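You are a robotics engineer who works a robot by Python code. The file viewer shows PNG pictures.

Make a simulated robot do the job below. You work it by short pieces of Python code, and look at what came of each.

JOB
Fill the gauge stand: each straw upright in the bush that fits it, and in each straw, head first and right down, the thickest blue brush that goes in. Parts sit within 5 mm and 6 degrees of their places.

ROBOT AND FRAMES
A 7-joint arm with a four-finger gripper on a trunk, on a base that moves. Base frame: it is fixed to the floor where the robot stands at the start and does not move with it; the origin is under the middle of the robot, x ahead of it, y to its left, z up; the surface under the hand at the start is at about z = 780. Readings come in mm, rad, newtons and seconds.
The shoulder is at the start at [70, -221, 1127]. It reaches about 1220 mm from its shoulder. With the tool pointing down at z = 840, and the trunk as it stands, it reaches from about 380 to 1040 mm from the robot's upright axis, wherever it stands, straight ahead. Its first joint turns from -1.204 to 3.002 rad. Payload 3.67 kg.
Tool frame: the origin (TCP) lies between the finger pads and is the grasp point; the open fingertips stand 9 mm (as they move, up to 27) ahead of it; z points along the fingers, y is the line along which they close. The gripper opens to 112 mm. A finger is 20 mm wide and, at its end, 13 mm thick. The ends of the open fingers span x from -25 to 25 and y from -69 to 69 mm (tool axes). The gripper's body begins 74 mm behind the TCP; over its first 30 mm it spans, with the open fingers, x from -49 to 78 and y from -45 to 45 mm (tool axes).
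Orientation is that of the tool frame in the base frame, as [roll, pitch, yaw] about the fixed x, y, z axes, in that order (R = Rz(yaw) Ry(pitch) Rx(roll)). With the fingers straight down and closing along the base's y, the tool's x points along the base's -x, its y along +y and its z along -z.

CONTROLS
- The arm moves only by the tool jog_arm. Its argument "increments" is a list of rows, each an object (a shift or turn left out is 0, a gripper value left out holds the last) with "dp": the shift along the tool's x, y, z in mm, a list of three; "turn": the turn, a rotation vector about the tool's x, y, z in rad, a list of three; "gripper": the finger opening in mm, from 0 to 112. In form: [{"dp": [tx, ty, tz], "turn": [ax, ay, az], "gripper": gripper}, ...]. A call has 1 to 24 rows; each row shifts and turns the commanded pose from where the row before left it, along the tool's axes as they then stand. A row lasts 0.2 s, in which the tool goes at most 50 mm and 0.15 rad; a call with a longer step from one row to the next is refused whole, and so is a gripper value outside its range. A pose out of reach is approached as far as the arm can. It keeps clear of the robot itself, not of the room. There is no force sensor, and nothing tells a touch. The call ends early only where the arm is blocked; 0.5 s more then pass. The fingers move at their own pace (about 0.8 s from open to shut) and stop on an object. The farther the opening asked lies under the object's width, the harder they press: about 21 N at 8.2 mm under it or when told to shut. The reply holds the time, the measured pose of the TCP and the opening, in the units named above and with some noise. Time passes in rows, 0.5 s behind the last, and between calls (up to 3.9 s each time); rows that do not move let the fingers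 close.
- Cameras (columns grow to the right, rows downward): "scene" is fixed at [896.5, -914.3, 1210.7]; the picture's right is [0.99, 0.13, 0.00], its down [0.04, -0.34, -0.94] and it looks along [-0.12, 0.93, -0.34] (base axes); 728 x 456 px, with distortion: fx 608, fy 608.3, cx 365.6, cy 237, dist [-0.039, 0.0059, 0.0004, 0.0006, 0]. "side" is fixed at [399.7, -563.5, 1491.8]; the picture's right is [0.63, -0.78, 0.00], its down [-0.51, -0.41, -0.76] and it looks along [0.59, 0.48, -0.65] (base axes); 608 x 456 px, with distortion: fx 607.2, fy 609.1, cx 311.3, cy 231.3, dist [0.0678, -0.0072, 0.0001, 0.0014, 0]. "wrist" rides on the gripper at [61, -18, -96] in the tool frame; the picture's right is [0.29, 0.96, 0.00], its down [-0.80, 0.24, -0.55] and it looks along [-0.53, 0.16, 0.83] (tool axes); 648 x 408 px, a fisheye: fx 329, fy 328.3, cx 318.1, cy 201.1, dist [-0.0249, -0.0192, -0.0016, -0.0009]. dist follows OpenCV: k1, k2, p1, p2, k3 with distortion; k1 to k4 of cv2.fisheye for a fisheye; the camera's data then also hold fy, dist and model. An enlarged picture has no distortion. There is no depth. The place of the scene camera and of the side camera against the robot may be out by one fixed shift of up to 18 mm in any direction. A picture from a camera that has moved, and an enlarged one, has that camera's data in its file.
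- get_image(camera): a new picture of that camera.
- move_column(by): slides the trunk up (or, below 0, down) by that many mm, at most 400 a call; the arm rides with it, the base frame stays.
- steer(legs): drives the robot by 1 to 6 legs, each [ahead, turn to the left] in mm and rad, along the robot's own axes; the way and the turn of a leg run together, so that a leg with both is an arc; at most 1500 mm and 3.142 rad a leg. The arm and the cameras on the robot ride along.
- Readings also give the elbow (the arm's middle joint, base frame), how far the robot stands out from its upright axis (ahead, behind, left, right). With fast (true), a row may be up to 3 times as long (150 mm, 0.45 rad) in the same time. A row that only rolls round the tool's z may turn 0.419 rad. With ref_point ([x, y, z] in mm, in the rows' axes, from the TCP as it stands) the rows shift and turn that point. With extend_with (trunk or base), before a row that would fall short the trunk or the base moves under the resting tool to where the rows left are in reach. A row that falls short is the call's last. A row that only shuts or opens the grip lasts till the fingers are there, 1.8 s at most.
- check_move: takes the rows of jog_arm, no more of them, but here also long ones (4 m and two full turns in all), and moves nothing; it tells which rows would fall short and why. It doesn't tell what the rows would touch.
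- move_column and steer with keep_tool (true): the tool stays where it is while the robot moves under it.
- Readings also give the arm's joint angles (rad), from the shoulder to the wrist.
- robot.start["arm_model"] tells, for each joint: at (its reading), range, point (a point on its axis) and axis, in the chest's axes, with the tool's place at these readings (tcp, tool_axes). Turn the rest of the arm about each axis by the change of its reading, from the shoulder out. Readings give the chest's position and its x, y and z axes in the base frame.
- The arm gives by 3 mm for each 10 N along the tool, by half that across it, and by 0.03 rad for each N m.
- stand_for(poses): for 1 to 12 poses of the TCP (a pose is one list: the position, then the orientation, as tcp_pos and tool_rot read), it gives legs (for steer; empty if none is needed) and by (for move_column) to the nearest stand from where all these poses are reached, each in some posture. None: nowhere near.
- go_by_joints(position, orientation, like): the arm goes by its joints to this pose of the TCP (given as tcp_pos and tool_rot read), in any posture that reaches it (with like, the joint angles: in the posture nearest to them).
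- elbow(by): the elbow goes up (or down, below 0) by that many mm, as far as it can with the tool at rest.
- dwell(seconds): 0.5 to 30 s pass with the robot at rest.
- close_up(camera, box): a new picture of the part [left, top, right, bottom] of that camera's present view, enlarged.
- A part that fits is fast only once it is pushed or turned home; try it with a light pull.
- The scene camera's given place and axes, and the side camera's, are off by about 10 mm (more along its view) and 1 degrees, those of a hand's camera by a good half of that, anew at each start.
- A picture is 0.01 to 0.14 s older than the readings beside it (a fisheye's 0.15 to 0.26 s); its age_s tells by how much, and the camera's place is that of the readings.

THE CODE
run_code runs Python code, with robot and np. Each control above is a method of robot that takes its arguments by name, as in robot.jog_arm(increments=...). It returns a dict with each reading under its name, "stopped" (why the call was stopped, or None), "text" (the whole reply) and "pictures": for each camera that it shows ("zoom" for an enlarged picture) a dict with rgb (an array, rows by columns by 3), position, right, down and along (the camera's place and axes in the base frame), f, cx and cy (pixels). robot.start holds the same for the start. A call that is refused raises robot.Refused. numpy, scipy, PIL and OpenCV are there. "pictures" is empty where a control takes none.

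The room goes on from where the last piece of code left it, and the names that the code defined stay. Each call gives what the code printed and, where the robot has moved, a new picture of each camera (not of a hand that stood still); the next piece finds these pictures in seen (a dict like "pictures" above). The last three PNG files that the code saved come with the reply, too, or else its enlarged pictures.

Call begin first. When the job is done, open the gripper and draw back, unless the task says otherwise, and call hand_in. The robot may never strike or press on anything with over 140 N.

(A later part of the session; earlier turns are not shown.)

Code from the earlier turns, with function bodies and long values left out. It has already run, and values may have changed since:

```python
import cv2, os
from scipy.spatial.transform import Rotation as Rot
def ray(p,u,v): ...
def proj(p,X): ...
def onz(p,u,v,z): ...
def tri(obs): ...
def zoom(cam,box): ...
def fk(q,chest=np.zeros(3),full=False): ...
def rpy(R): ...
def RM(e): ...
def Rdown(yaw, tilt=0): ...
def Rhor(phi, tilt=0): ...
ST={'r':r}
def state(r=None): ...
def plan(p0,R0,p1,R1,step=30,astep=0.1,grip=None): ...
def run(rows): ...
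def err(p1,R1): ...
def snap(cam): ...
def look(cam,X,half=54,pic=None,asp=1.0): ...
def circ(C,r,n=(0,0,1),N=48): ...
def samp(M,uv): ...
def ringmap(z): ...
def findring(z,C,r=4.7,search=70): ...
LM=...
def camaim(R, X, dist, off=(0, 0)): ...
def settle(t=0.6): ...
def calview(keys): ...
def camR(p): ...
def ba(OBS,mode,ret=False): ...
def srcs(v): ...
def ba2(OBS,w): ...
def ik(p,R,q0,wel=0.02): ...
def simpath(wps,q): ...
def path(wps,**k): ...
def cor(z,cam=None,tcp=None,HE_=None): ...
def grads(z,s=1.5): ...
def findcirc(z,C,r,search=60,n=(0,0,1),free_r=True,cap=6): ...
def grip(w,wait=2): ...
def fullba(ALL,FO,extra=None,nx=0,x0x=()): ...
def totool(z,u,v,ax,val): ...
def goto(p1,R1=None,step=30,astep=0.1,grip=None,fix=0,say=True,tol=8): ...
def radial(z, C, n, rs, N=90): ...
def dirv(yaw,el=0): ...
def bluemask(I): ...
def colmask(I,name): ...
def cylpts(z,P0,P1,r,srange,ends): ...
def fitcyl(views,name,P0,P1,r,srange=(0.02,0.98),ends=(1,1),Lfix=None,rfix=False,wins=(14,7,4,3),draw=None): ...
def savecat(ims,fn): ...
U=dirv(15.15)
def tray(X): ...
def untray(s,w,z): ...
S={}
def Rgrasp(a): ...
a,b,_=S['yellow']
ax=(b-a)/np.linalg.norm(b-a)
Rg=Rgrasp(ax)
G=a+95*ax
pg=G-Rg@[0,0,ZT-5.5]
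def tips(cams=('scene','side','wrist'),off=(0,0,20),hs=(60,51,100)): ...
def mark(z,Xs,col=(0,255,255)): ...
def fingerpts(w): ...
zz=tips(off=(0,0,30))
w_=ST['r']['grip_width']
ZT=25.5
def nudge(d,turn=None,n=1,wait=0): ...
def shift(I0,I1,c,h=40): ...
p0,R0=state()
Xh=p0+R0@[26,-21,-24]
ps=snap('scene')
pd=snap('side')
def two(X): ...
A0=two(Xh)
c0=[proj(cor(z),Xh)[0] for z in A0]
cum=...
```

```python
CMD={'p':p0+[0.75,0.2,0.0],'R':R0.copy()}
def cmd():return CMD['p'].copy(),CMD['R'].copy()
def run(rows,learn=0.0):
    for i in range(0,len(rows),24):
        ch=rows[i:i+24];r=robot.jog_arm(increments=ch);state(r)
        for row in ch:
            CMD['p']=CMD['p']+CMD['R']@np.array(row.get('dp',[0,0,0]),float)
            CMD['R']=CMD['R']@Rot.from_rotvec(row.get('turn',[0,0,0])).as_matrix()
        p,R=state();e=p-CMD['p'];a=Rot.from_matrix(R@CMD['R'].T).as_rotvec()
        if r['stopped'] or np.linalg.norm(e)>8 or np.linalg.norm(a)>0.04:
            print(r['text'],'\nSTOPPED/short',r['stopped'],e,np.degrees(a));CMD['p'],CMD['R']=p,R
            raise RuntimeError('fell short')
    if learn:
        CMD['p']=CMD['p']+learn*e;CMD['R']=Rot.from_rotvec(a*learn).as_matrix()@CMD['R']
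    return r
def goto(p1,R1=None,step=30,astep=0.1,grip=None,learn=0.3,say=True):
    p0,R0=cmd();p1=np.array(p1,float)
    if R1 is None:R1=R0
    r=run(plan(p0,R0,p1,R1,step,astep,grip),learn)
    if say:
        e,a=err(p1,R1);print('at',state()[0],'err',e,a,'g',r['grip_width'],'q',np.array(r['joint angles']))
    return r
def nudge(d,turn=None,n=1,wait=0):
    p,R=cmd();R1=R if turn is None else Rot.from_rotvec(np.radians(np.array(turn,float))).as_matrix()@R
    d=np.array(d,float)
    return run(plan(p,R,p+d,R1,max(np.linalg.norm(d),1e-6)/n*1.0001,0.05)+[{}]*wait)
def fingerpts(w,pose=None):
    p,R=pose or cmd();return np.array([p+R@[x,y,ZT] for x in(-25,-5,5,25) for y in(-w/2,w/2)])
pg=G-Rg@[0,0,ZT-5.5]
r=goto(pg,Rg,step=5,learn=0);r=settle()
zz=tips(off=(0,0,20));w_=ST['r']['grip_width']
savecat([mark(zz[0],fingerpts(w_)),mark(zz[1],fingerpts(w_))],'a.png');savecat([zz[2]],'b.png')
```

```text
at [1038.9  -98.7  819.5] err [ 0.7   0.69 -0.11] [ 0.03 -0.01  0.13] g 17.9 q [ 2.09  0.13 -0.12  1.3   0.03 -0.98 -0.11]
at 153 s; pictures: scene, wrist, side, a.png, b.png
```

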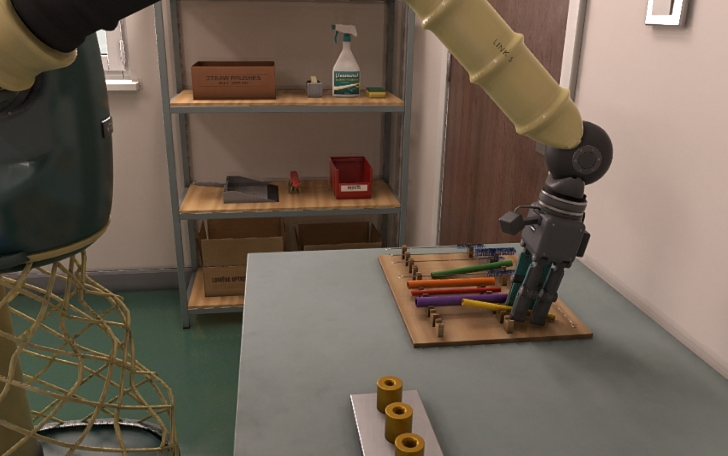

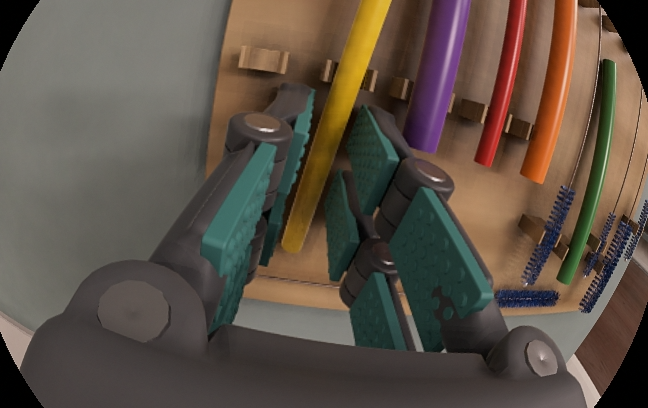

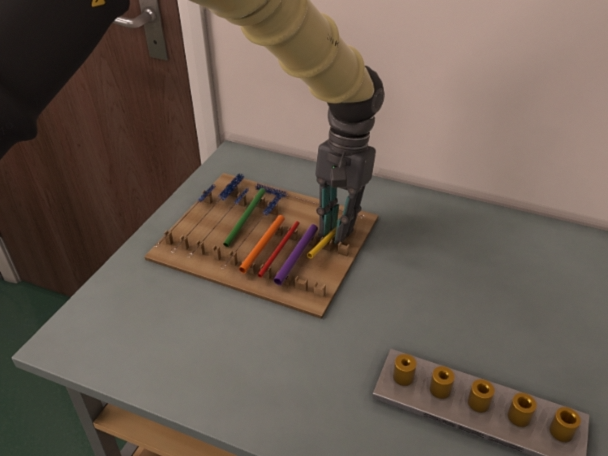

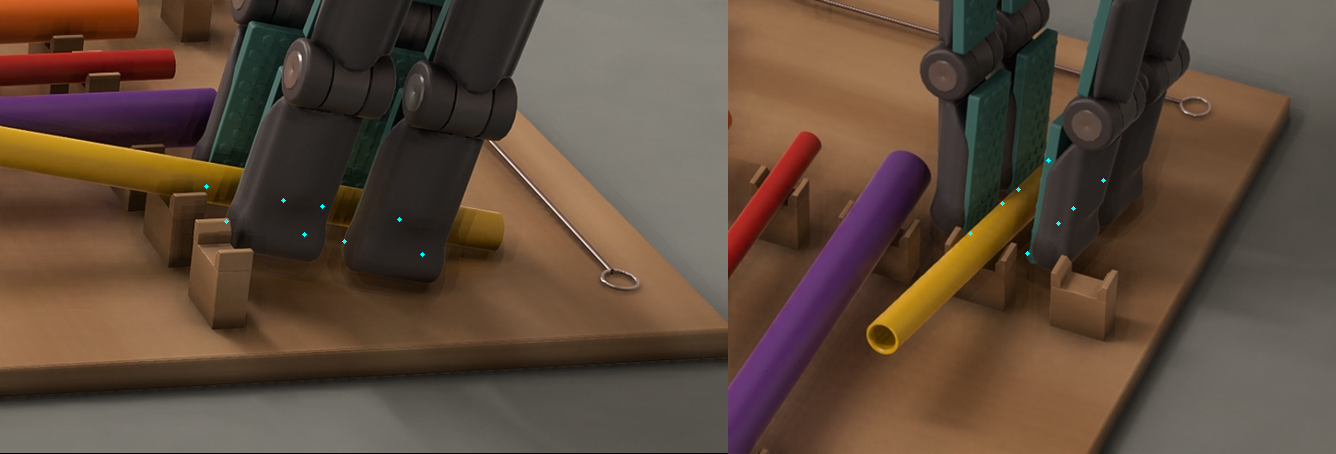

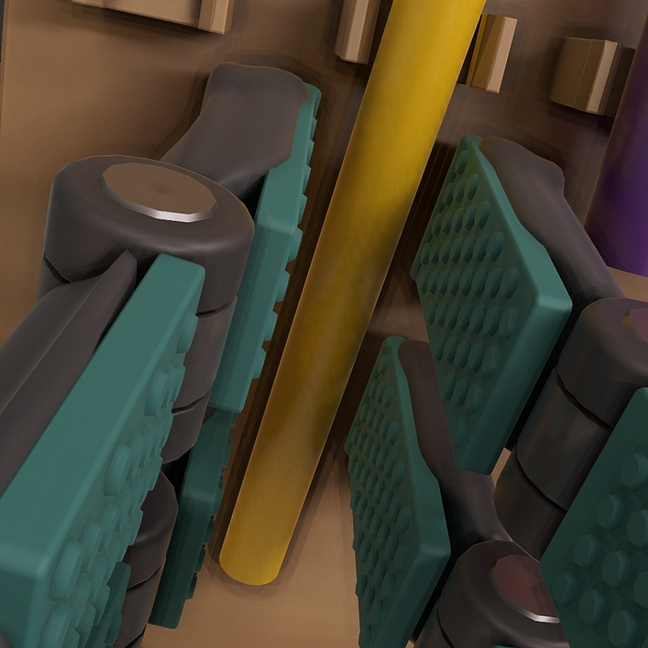

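```python
r=grip(5,3);print(r['grip_width'])
r=goto(pg+[0,0,25],Rg,step=8,learn=0);print(r['grip_width'])
Rl=Rdown(15.15)
tgt=untray(87,-62.6,805.6)   # straw axis point at the grip centre, when lying on the outer cradles
r=goto(tgt+[0,0,ZT-5.5+25],Rl,step=10,astep=0.05,learn=0.2);r=settle()
p,R=cmd();ps=snap('scene');pd=snap('side')
Xc=p+R@[20,0,20]
zz=[look('scene',Xc,70,ps,0.63),look('side',Xc,60,pd,0.75),look('wrist',p+R@[0,0,20],130)]
a,b,rr,info=fitcyl([cor(z) for z in zz[:2]],'yellow',p+R@[95,0,20],p+R@[-45,0,20],4.6,Lfix=140,draw='a.png')
print(R.T@(a-p),R.T@(b-p),rr,info,tray(a),tray(b));savecat([zz[2]],'b.png')
```

```text
8.9
at [1040.   -97.3  844.9] err [-0.4  -0.71 -0.51] [-0.04  0.04 -0.43] g 8.9 q [ 2.12  0.13 -0.13  1.31  0.02 -1.01 -0.11]
8.9
at [ 980.  -142.4  850.9] err [-1.66  0.11 -0.3 ] [ 0.3  -0.1   0.05] g 8.9 q [ 2.3   0.19 -0.15  1.65 -0.03 -0.64 -0.22]
[93.8  -0.46 19.6 ] [-46.55  -0.01  20.41] 4.7115371433019915 ([99, 85], 0.24) [ -6.49 -63.17 831.12] [133.85 -62.75 830.22]
at 158 s; pictures: scene, wrist, side, a.png, b.png
```

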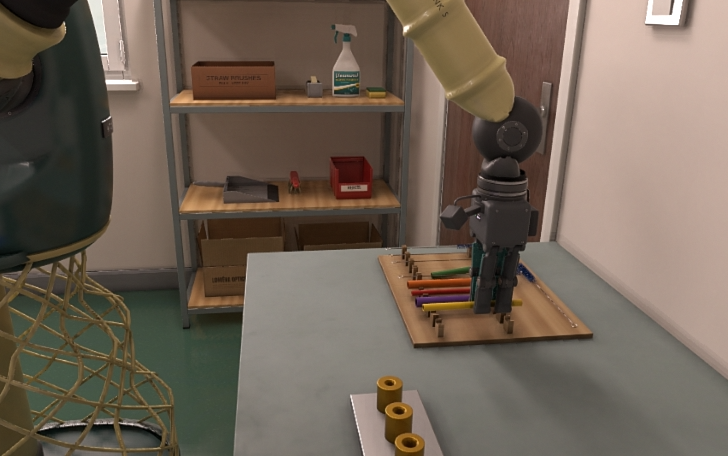

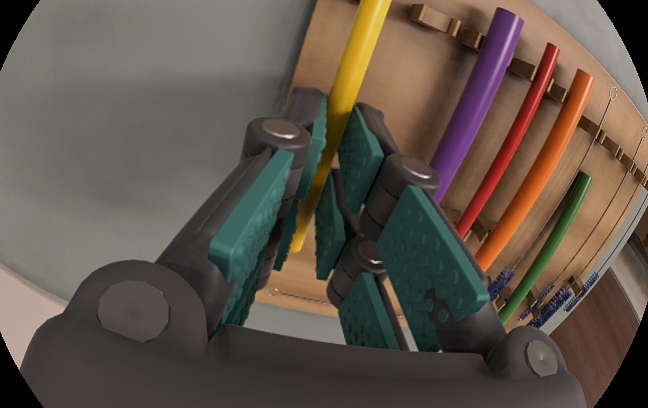

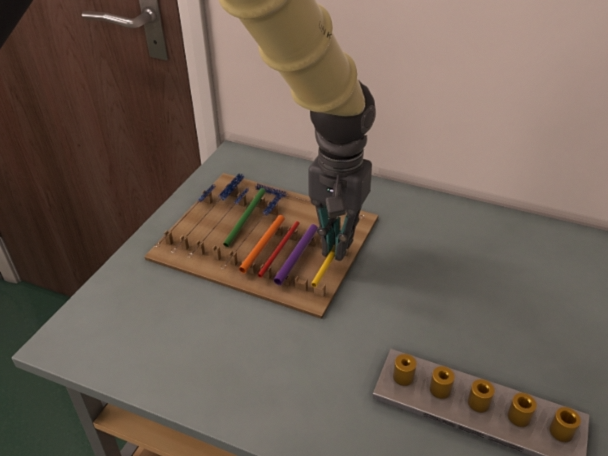

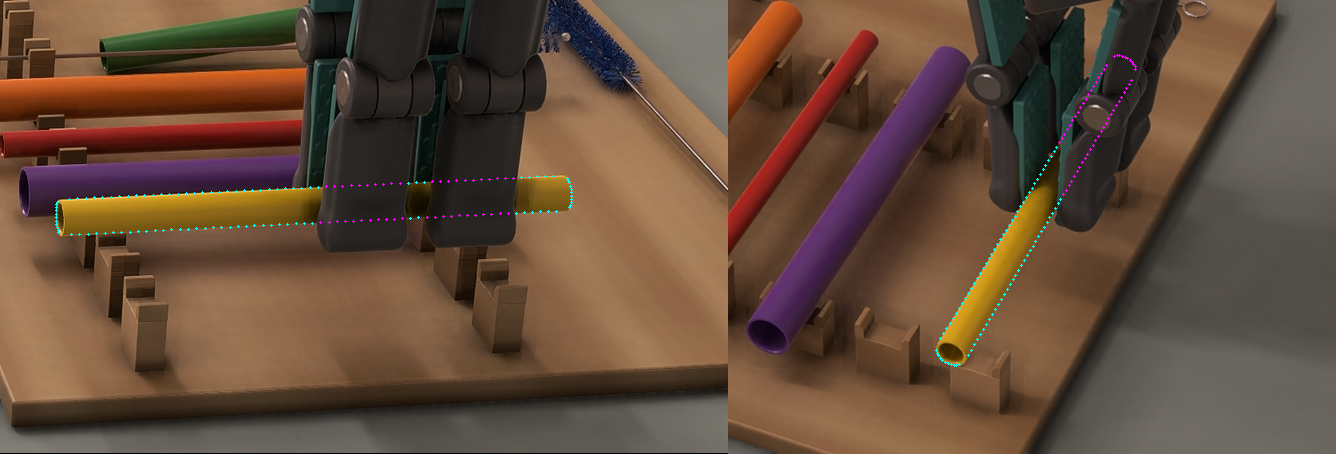

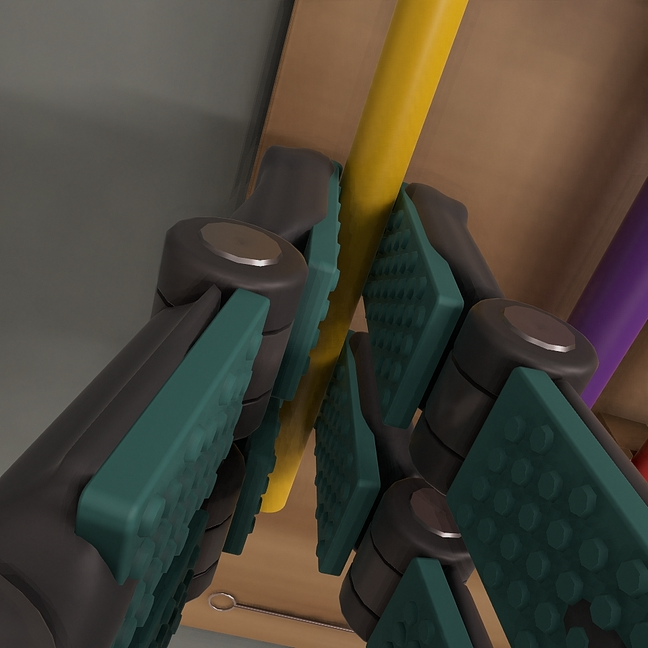

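```python
print('cradle top corners',tri([(cor(zz[0]),139,304),(cor(zz[1]),999-728,371)]), 'floor line',tray(tri([(cor(zz[0]),139,322),(cor(zz[1]),999-728,388)])[0]))
for uv in [(497,288),(527,287)]:print(tray(onz(cor(zz[0]),*uv,806)))
p,R=cmd();r=goto(p-1.5*U+[0,0,-12],R,step=6,learn=0);r=goto(cmd()[0]+[0,0,-11.5],R,step=4,learn=0);r=settle()
p,R=cmd();Xc=p+R@[20,0,20]
zz=[look('scene',Xc,70,ps,0.63),look('side',Xc,51,pd,0.75)]
a,b,rr,info=fitcyl([cor(z) for z in zz[:2]],'yellow',p+R@[94,0,20],p+R@[-46,0,20],4.6,Lfix=140)
print(R.T@(a-p),R.T@(b-p),rr,info,tray(a),tray(b));savecat(zz,'a.png')
```

```text
cradle top corners (array([ 910.1 , -168.81,  807.28]), [0.5, 0.5]) floor line [ 13.91 -70.67 801.4 ]
[114.55 -69.68 806.  ]
[122.9  -70.07 806.  ]
at [ 977.6 -143.1  839. ] err [-0.38  0.4  -0.34] [ 0.24 -0.08  0.04] g 8.9 q [ 2.28  0.19 -0.15  1.65 -0.03 -0.62 -0.22]
at [ 977.8 -142.5  825.7] err [-0.58 -0.2   1.46] [ 0.27 -0.19  0.04] g 8.9 q [ 2.26  0.19 -0.14  1.64 -0.03 -0.61 -0.21]
[93.75  0.58 19.83] [-46.24   1.04  20.54] 4.784095625544718 ([97, 85], 0.24) [ -7.95 -62.14 807.39] [132.04 -61.7  806.59]
at 160 s; pictures: scene, wrist, side, a.png
```

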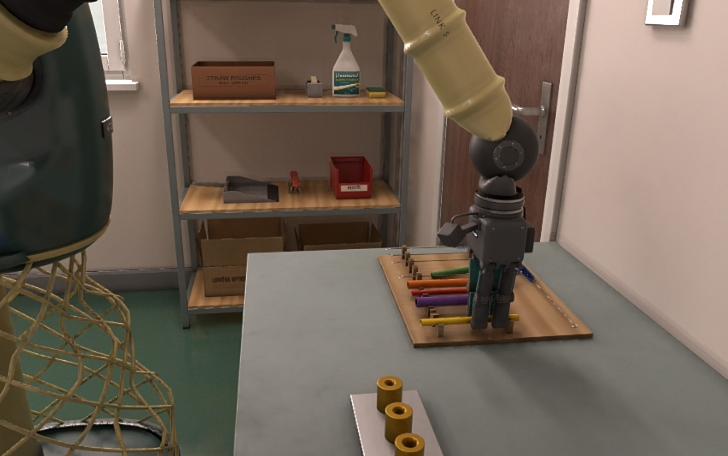

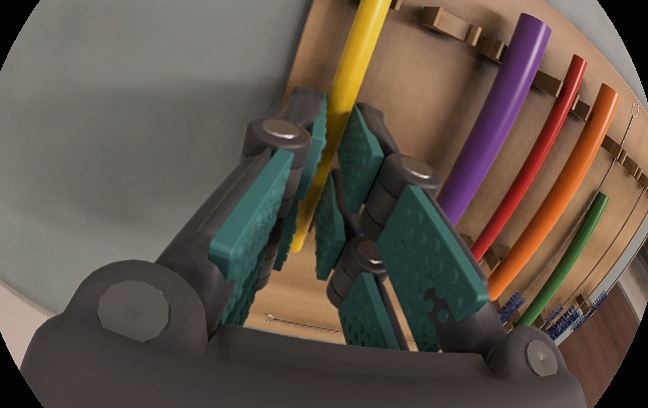

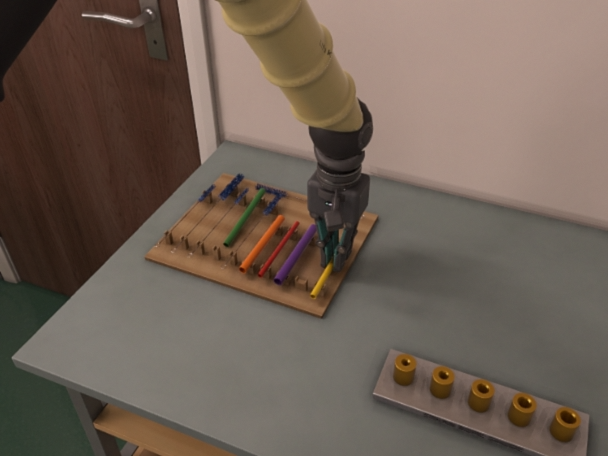

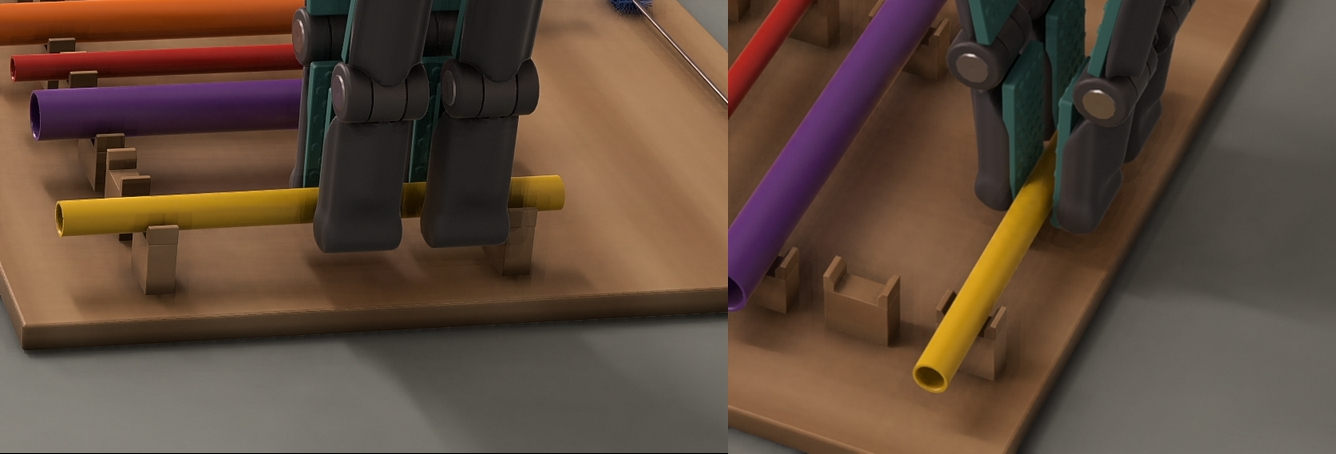

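```python
r=nudge([0,0,-0.7]);r=grip(17,3);r=goto(cmd()[0]+[0,0,35],None,step=10,learn=0.2)
def pregrasp(G,Rg,delta,opening,h=24):
    pg=G-Rg@[0,0,ZT-delta]
    r=goto(pg-Rg@[0,0,h+12],Rg,step=20,grip=opening);r=grip(opening,1)
    r=goto(pg-Rg@[0,0,h],Rg,step=8);settle()
    return pg
def showgrip(line=None):
    zz=tips(off=(0,0,28));w_=ST['r']['grip_width']
    pts=fingerpts(w_) if line is None else np.vstack([fingerpts(w_),line])
    savecat([mark(zz[0],fingerpts(w_)),mark(zz[1],fingerpts(w_))],'a.png');savecat([mark(zz[2],pts)],'b.png');return zz
Rg=Rdown(15.15);G=untray(51,-0.2,807)
pg=pregrasp(G,Rg,7,22,h=20)
zz=showgrip(G+np.outer(np.arange(-50,91,10),U))
```

```text
at [ 976.8 -144.3  861.1] err [0.42 1.6  0.36] [-0.01 -0.03 -0.02] g 16.8 q [ 2.31  0.18 -0.16  1.66 -0.01 -0.64 -0.23]
at [926.1 -91.4 858.5] err [ 1.18 -0.06 -1.  ] [ 0.13  0.09 -0.01] g 22.1 q [ 2.36  0.11 -0.12  1.79  0.02 -0.56 -0.18]
at [926.3 -91.6 845.5] err [0.98 0.14 0.  ] [ 0.05 -0.05 -0.01] g 22.1 q [ 2.33  0.11 -0.12  1.78  0.02 -0.55 -0.18]
at 166 s; pictures: scene, wrist, side, a.png, b.png
```

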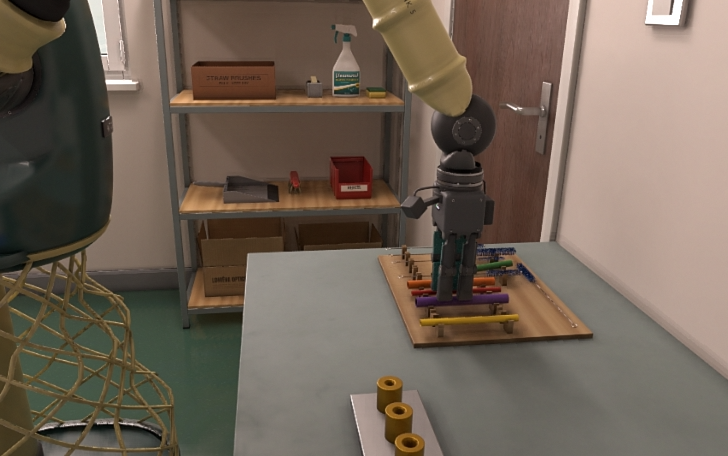

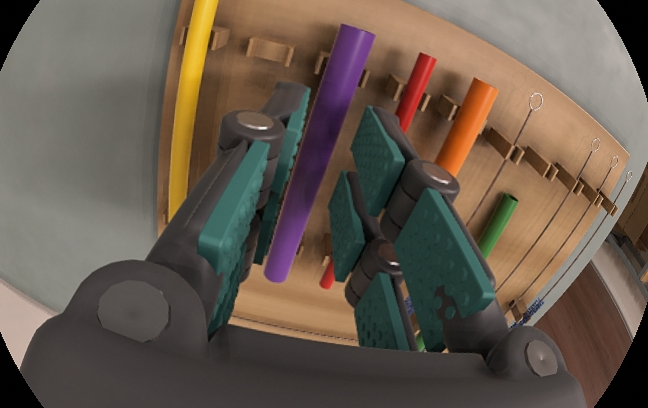

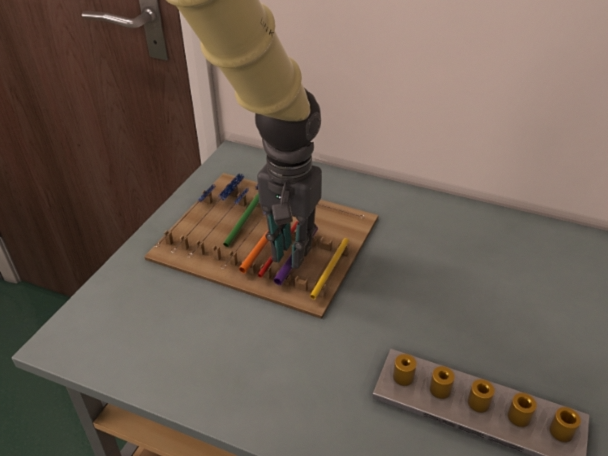

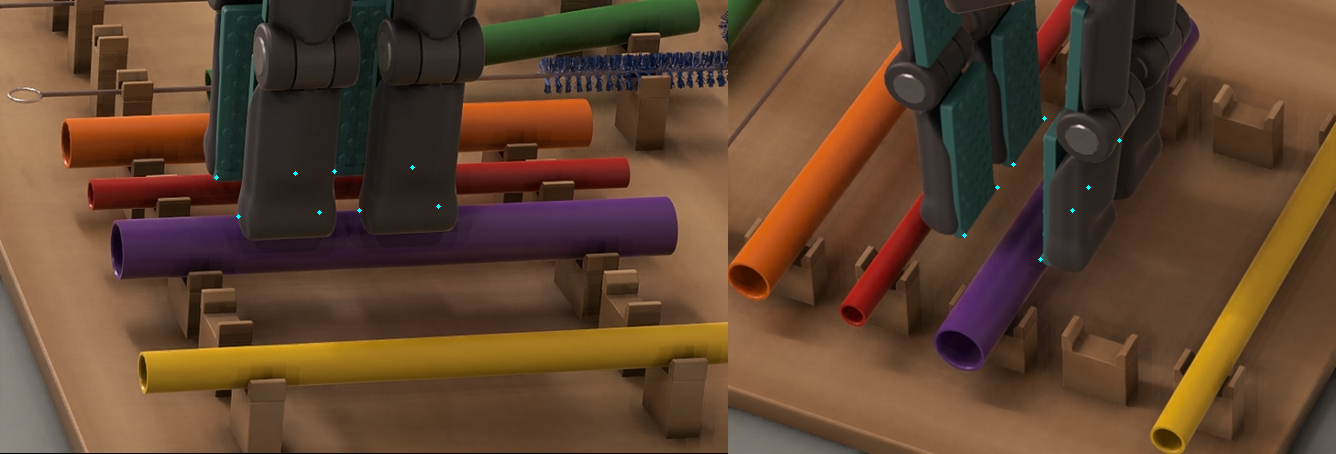

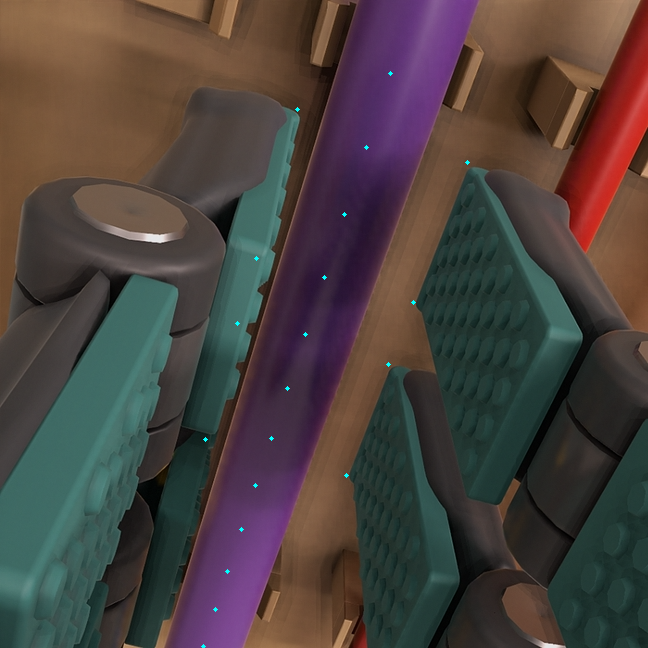

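```python
r=goto(pg,Rg,step=5,learn=0);r=grip(9.5,3);print(r['grip_width'])
r=goto(pg+[0,0,25],Rg,step=8,learn=0);r=goto([900,-130,1000],Rg,step=25)
rr_=ST['r'];CH=np.array(rr_['chest position']);RC=np.array(rr_['chest axes']).T
PH=-52
simpath([cmd(),([900,-200,1050],Rdown(60,-25)),([900,-280,1070],Rhor(-100,25)),([920,-300,1060],Rhor(-70,0)),([905,-520,1000],Rhor(PH)),([902,-522,880],Rhor(PH)),([847,-330,880],Rhor(PH)),([847,-330,1120],Rhor(PH)),([902,-522,1130],Rhor(PH))],ST['r']['joint angles'])
```

```text
at [926.6 -91.3 825.4] err [ 0.68 -0.16  0.1 ] [ 0.05 -0.05 -0.01] g 22.1 q [ 2.3   0.12 -0.12  1.77  0.02 -0.52 -0.18]
14.0
at [927.9 -91.6 848.7] err [-0.62  0.14  1.8 ] [-0.07 -0.08 -0.01] g 14.0 q [ 2.34  0.11 -0.12  1.78  0.02 -0.55 -0.18]
at [ 899.7 -131.2  999. ] err [0.3 1.2 1. ] [-0.07 -0.08 -0.01] g 14.0 q [ 2.6   0.12 -0.18  1.85 -0.02 -0.74 -0.2 ]
[ 2.59  0.12 -0.19  1.81 -0.08 -0.84 -0.32] 0.0 [ 553.6  -147.88 1548.38]
[ 2.59  0.12 -0.19  1.77 -0.15 -0.94 -0.43] 0.0 [ 557.31 -147.26 1545.65]
[ 2.58  0.12 -0.18  1.74 -0.23 -1.02 -0.54] 0.0 [ 560.42 -146.03 1543.28]
[ 2.57  0.12 -0.18  1.72 -0.31 -1.08 -0.65] 0.0 [ 562.54 -144.35 1541.61]
[ 2.57  0.11 -0.17  1.71 -0.4  -1.13 -0.76] 0.0 [ 563.34 -142.47 1540.92]

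[ 2.55  0.11 -0.16  1.71 -0.54 -1.19 -0.74] 0.0 [ 570.51 -135.93 1535.  ]
[ 2.53  0.1  -0.14  1.71 -0.67 -1.25 -0.72] 0.0 [ 577.83 -130.4  1528.69]
[ 2.51  0.1  -0.13  1.72 -0.81 -1.31 -0.7 ] 0.0 [ 585.26 -125.79 1522.08]
[ 2.49  0.09 -0.12  1.74 -0.94 -1.36 -0.69] 0.0 [ 592.81 -122.49 1515.18]
[ 2.47  0.1  -0.12  1.76 -1.07 -1.41 -0.67] 0.1 [ 600.56 -120.81 1507.97]

[ 2.46  0.09 -0.11  1.81 -1.21 -1.4  -0.62] 0.1 [ 602.28 -116.45 1505.87]
[ 2.45  0.09 -0.1   1.86 -1.35 -1.4  -0.57] 0.1 [ 605.18 -113.65 1502.79]
[ 2.44  0.09 -0.1   1.91 -1.49 -1.42 -0.51] 0.1 [ 609.42 -112.73 1498.59]
[ 2.43  0.09 -0.1   1.95 -1.64 -1.44 -0.45] 0.1 [ 615.08 -114.   1493.16]
[ 2.41  0.1  -0.11  2.   -1.78 -1.48 -0.4 ] 0.1 [ 622.13 -117.81 1486.43]

[ 2.41  0.16 -0.17  2.04 -1.93 -1.44 -0.34] 0.1 [ 625.95 -148.29 1484.86]
[ 2.41  0.22 -0.24  2.07 -2.08 -1.41 -0.28] 0.1 [ 629.22 -181.53 1481.07]
[ 2.42  0.28 -0.3   2.09 -2.23 -1.4  -0.22] 0.1 [ 631.07 -217.54 1475.17]
[ 2.42  0.35 -0.37  2.1  -2.4  -1.38 -0.17] 0.1 [ 630.64 -255.84 1467.31]
[ 2.43  0.43 -0.44  2.09 -2.56 -1.37 -0.13] 0.1 [ 627.29 -295.6  1457.63]

[ 2.38  0.45 -0.43  2.07 -2.56 -1.4  -0.11] 0.1 [ 641.31 -301.06 1438.42]
[ 2.33  0.47 -0.41  2.06 -2.57 -1.42 -0.1 ] 0.1 [ 654.54 -306.2  1418.44]
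[ 2.28  0.49 -0.38  2.04 -2.57 -1.45 -0.08] 0.1 [ 666.87 -311.09 1397.76]
[ 2.23  0.5  -0.36  2.02 -2.57 -1.47 -0.06] 0.1 [ 678.28 -315.66 1376.46]
[ 2.18  0.52 -0.34  2.   -2.58 -1.49 -0.05] 0.1 [ 688.72 -319.89 1354.64]

[ 2.17  0.47 -0.3   2.05 -2.52 -1.53 -0.03] 0.1 [ 696.11 -292.13 1357.76]
[ 2.16  0.41 -0.26  2.09 -2.45 -1.56 -0.01] 0.1 [ 702.79 -261.78 1359.81]
[ 2.15  0.35 -0.22  2.13 -2.38 -1.59  0.02] 0.1 [ 708.2  -228.81 1361.  ]
[ 2.13  0.29 -0.18  2.16 -2.3  -1.61  0.04] 0.1 [ 711.72 -193.31 1361.53]
[ 2.12  0.22 -0.13  2.19 -2.22 -1.62  0.06] 0.1 [ 712.7  -155.57 1361.63]

[ 2.23  0.2  -0.15  2.24 -2.22 -1.59  0.02] 0.1 [ 685.63 -155.87 1408.95]
[ 2.34  0.19 -0.17  2.28 -2.22 -1.54 -0.04] 0.1 [ 653.02 -156.32 1454.1 ]
[ 2.44  0.17 -0.19  2.3  -2.22 -1.5  -0.1 ] 0.1 [ 615.31 -156.83 1496.  ]
[ 2.55  0.14 -0.21  2.32 -2.21 -1.44 -0.17] 0.0 [ 573.36 -157.4  1533.51]
[ 2.66  0.12 -0.22  2.33 -2.2  -1.38 -0.25] 0.0 [ 528.53 -158.01 1565.7 ]

[ 2.66  0.16 -0.3   2.3  -2.27 -1.35 -0.25] 0.0 [ 530.78 -181.   1563.85]
[ 2.66  0.2  -0.36  2.27 -2.35 -1.32 -0.25] 0.0 [ 532.7  -203.26 1561.04]
[ 2.66  0.24 -0.43  2.23 -2.41 -1.28 -0.25] 0.0 [ 534.49 -224.8  1557.25]
[ 2.66  0.27 -0.48  2.18 -2.47 -1.24 -0.25] 0.0 [ 536.31 -245.7  1552.43]
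[ 2.66  0.31 -0.53  2.13 -2.53 -1.19 -0.25] 0.0 [ 538.29 -266.03 1546.54]
at 172 s; pictures: scene, wrist, side
```

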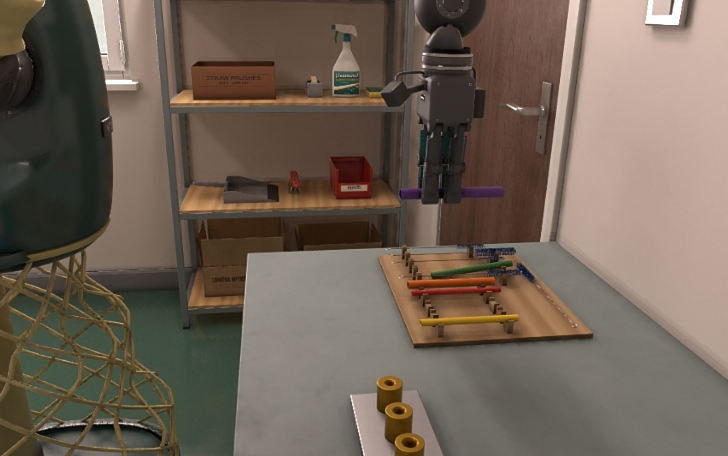

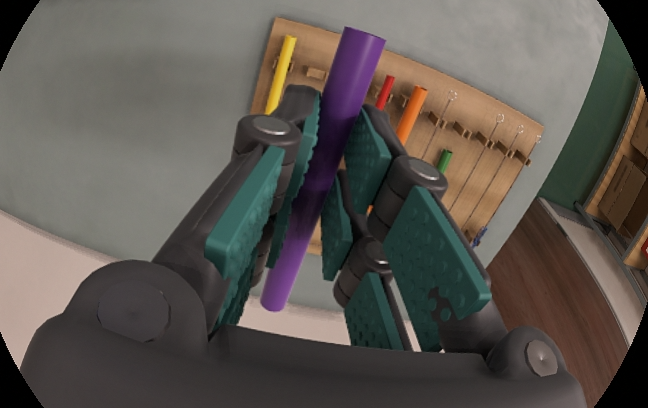

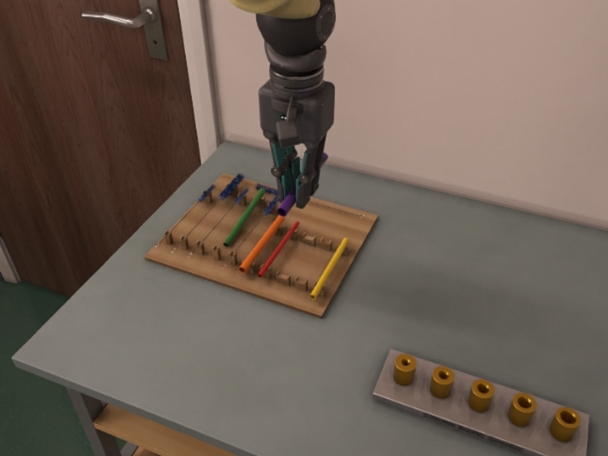

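```python
UPATH=[([900,-200,1050],Rdown(60,-25)),([900,-260,1080],Rhor(-100,25)),([920,-280,1080],Rhor(-70,0))]
r=path(UPATH,say=False)
RI=Rhor(PH)
def tcp_for(tip,off,R):return np.array(tip,float)-R@np.array(off,float)
def meas_straw(name,top,bot,r_,draw='a.png',cams=('scene','side')):
    p,R=cmd();A=p+R@top;B=p+R@bot;zz=[]
    for c in cams:
        pic=snap(c);uv=proj(cor(pic,c),[A,B]);Hh,Ww=pic['rgb'].shape[:2];asp=Hh/Ww
        uv=np.clip(uv,0,[Ww,Hh]);half=max(Ww/12,(np.ptp(uv[:,1])/2+14)/asp,np.ptp(uv[:,0])/2+14)
        cu,cv_=uv.mean(0);cu=np.clip(cu,half,Ww-half);cv_=np.clip(cv_,half*asp,Hh-half*asp)
        z=zoom(c,[round(cu-half),round(cv_-half*asp),round(cu+half),round(cv_+half*asp)]);z['cam']=c;zz.append(z)
    a,b,rr,info=fitcyl([cor(z) for z in zz],name,A,B,r_,Lfix=140,draw=draw)
    d=(a-b)/140
    print('top',a,'bot',b,'lean deg',np.degrees(d[:2]),'D',round(2*rr,2),info,'| in hand',R.T@(a-p),R.T@(b-p))
    return a,b,zz
top=np.array([51,0,18.5]);bot=np.array([-89,0,18.5])
r=goto(tcp_for(LM['5']+[-15,55,110],bot,RI),RI)
r=goto(tcp_for(LM['5']+[-15,55,75],bot,RI),RI);settle()
a,b,zz=meas_straw('purple',top,bot,7.0)
```

```text
at [ 886.9 -467.3 1023.2] err [0.1  0.04 1.35] [-0.16 -0.22 -0.23] g 14.0 q [ 2.32  0.06 -0.56  2.18 -2.4  -1.18  0.14]
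at [ 886.4 -467.   988.9] err [ 0.6  -0.26  0.65] [-0.1  -0.12  0.12] g 14.0 q [ 2.25  0.09 -0.54  2.16 -2.39 -1.22  0.16]
top [ 897.89 -480.49 1040.35] bot [ 896.87 -480.52  900.36] lean deg [0.42 0.01] D 14.47 ([118, 87], 0.26) | in hand [51.01 -0.53 17.25] [-88.98   0.27  16.76]
at 181 s; pictures: scene, wrist, side, a.png
```

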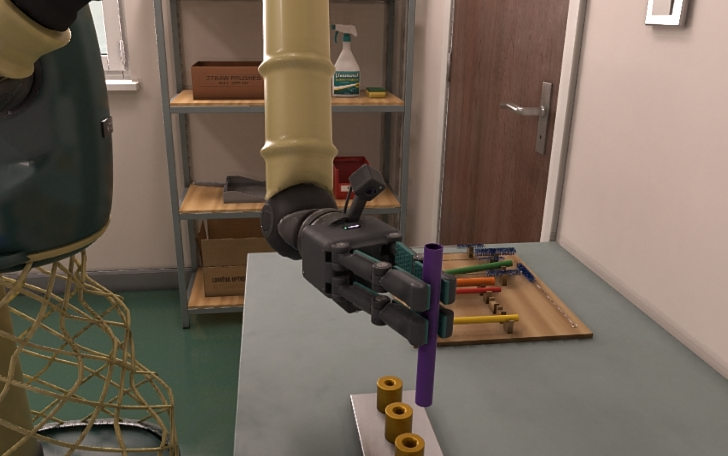

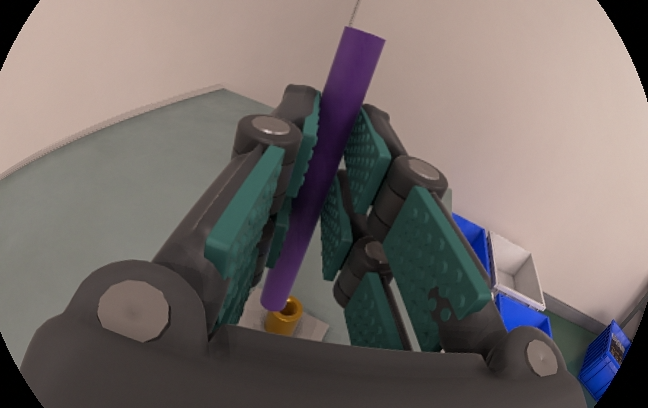

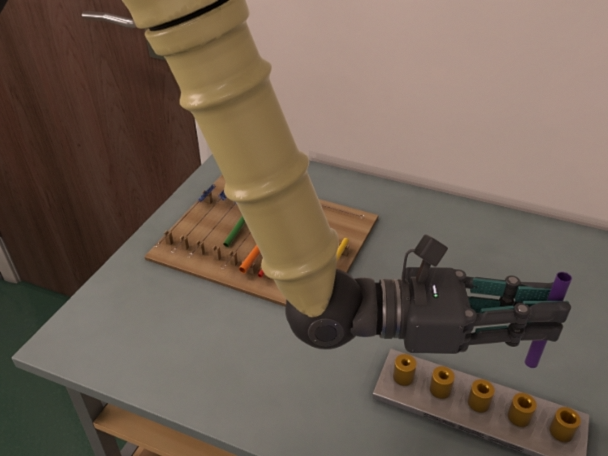

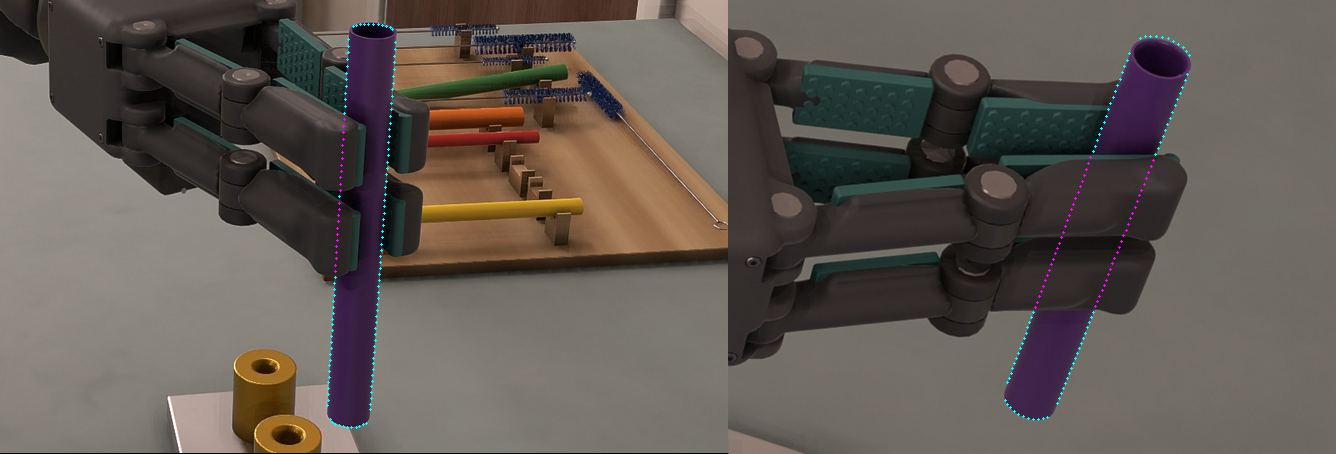

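```python
def inhand(a,b):
    p,R=cmd();return R.T@(a-p),R.T@(b-p)
def upright(top,bot,R):
    d=R@(top-bot);d/=np.linalg.norm(d);ax=np.cross(d,[0,0,1.])
    return Rot.from_rotvec(ax).as_matrix()@R
top,bot=inhand(a,b);R1=upright(top,bot,cmd()[1])
r=goto(tcp_for(LM['5']+[0,0,40],bot,R1),R1,step=15,learn=0)
r=goto(tcp_for(LM['5']+[0,0,5],bot,R1),R1,step=8,learn=0);settle()
a,b,zz=meas_straw('purple',top,bot,7.2);print(b-LM['5'])
def mouthview(X,fn='b.png',cams=('side','wrist')):
    zs=[look(c,X,{'scene':60,'side':51,'wrist':54}[c],None,{'scene':0.63,'side':0.75,'wrist':1}[c]) for c in cams];savecat(zs,fn);return zs
zs=mouthview(LM['5'])
```

```text
at [ 902.  -523.7  953.4] err [0.7  0.17 1.07] [-0.07 -0.01  0.13] g 14.0 q [ 2.17  0.18 -0.58  2.06 -2.46 -1.22  0.21]
at [ 905.1 -525.2  919.8] err [-2.4   1.67 -0.33] [-0.1   0.16  0.07] g 14.0 q [ 2.11  0.2  -0.56  2.03 -2.44 -1.25  0.22]
top [ 914.58 -536.73  971.58] bot [ 914.75 -536.5   831.56] lean deg [-0.07 -0.09] D 14.61 ([57, 69], 0.41) | in hand [52.04 -1.54 17.9 ] [-87.98  -1.02  17.34]
[1.36 0.34 6.01]
at 184 s; pictures: scene, wrist, side, a.png, b.png
```

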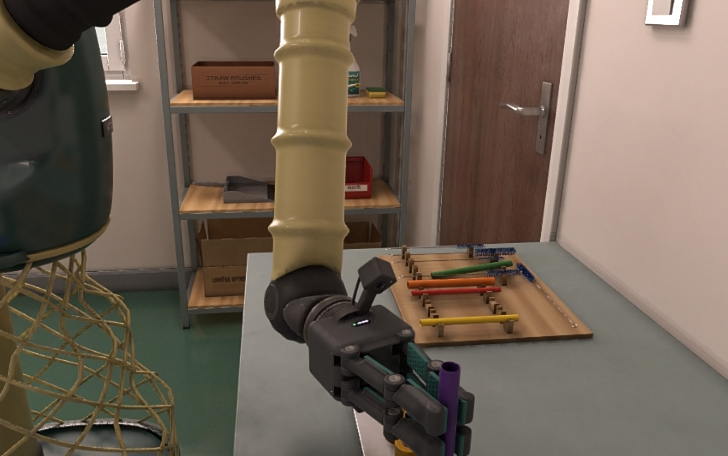

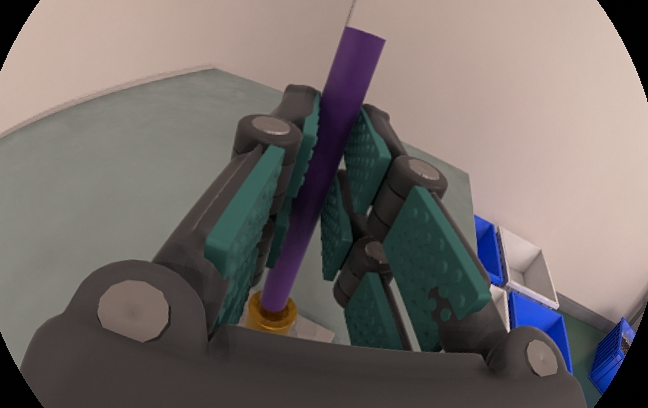

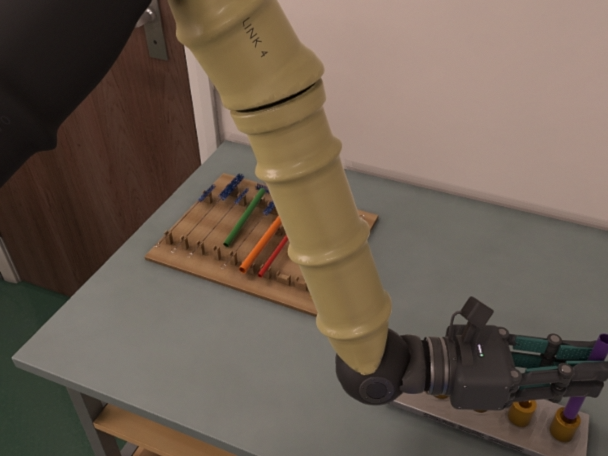

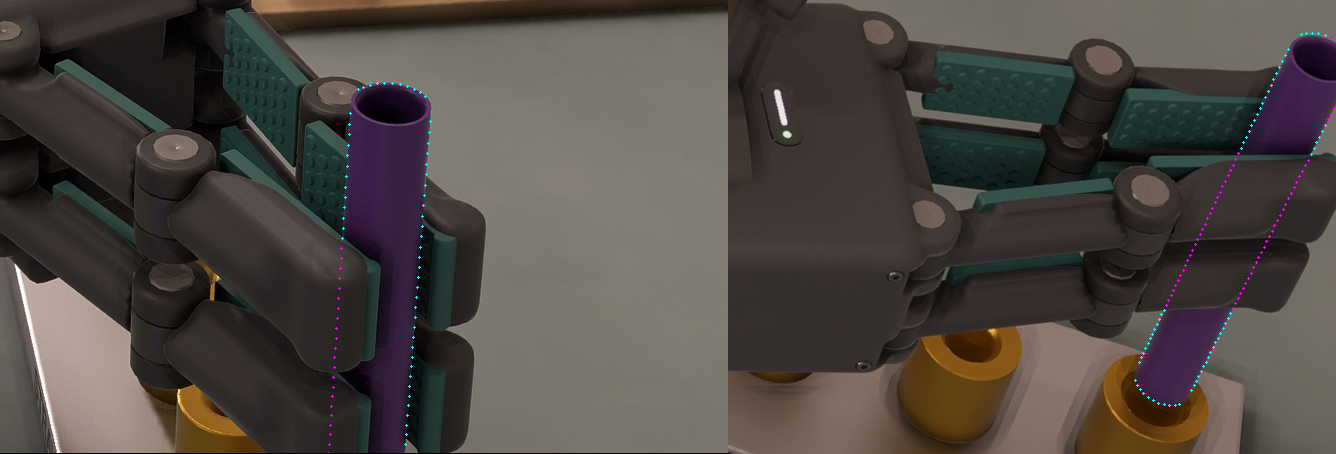

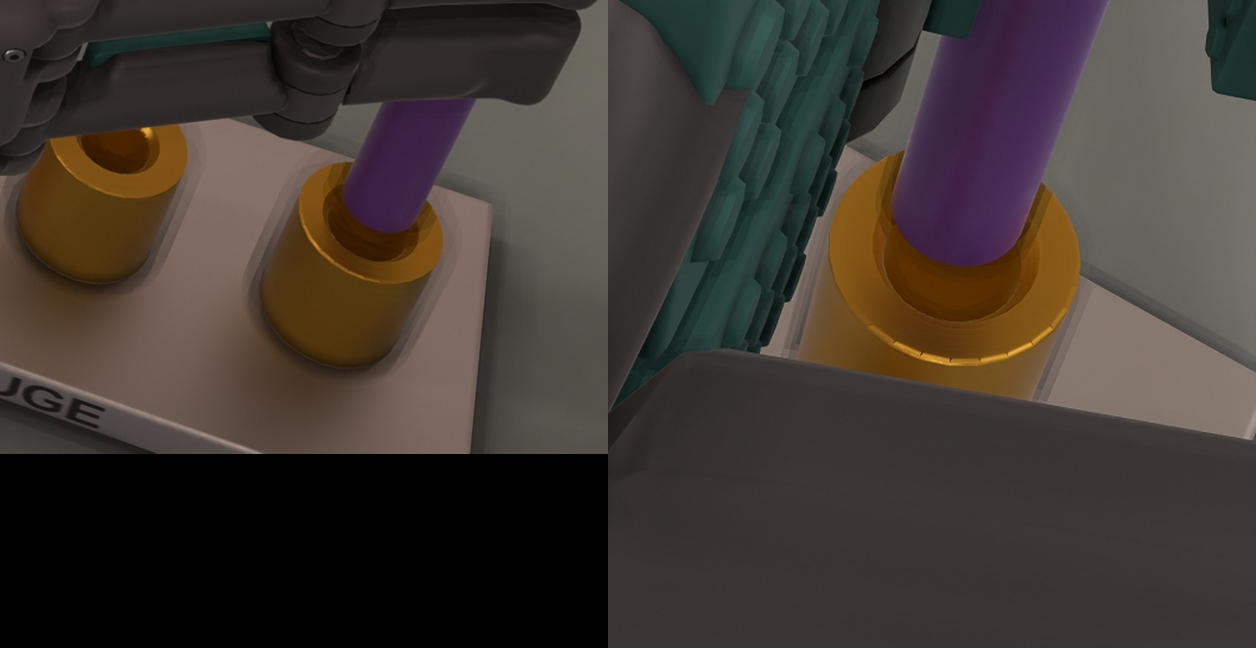

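```python
r=nudge([-1.2,-0.3,-2],n=1);r=nudge([0,0,-14],n=5);settle()
top,bot=np.array([52,-1,17.5]),np.array([-88,-0.5,17])
a,b,zz=meas_straw('purple',top,bot,7.2);print(b-LM['5'],state()[0]-cmd()[0])
zs=mouthview(LM['5'])
```

```text
top [ 912.86 -536.33  954.77] bot [ 913.93 -536.34  814.78] lean deg [-0.44  0.01] D 14.52 ([50, 69], 0.29) | in hand [51.24 -1.55 17.02] [-88.76  -1.6   17.2 ]
[  0.54   0.5  -10.77] [ 0.2   0.63 -0.27]
at 187 s; pictures: scene, wrist, side, a.png, b.png
```

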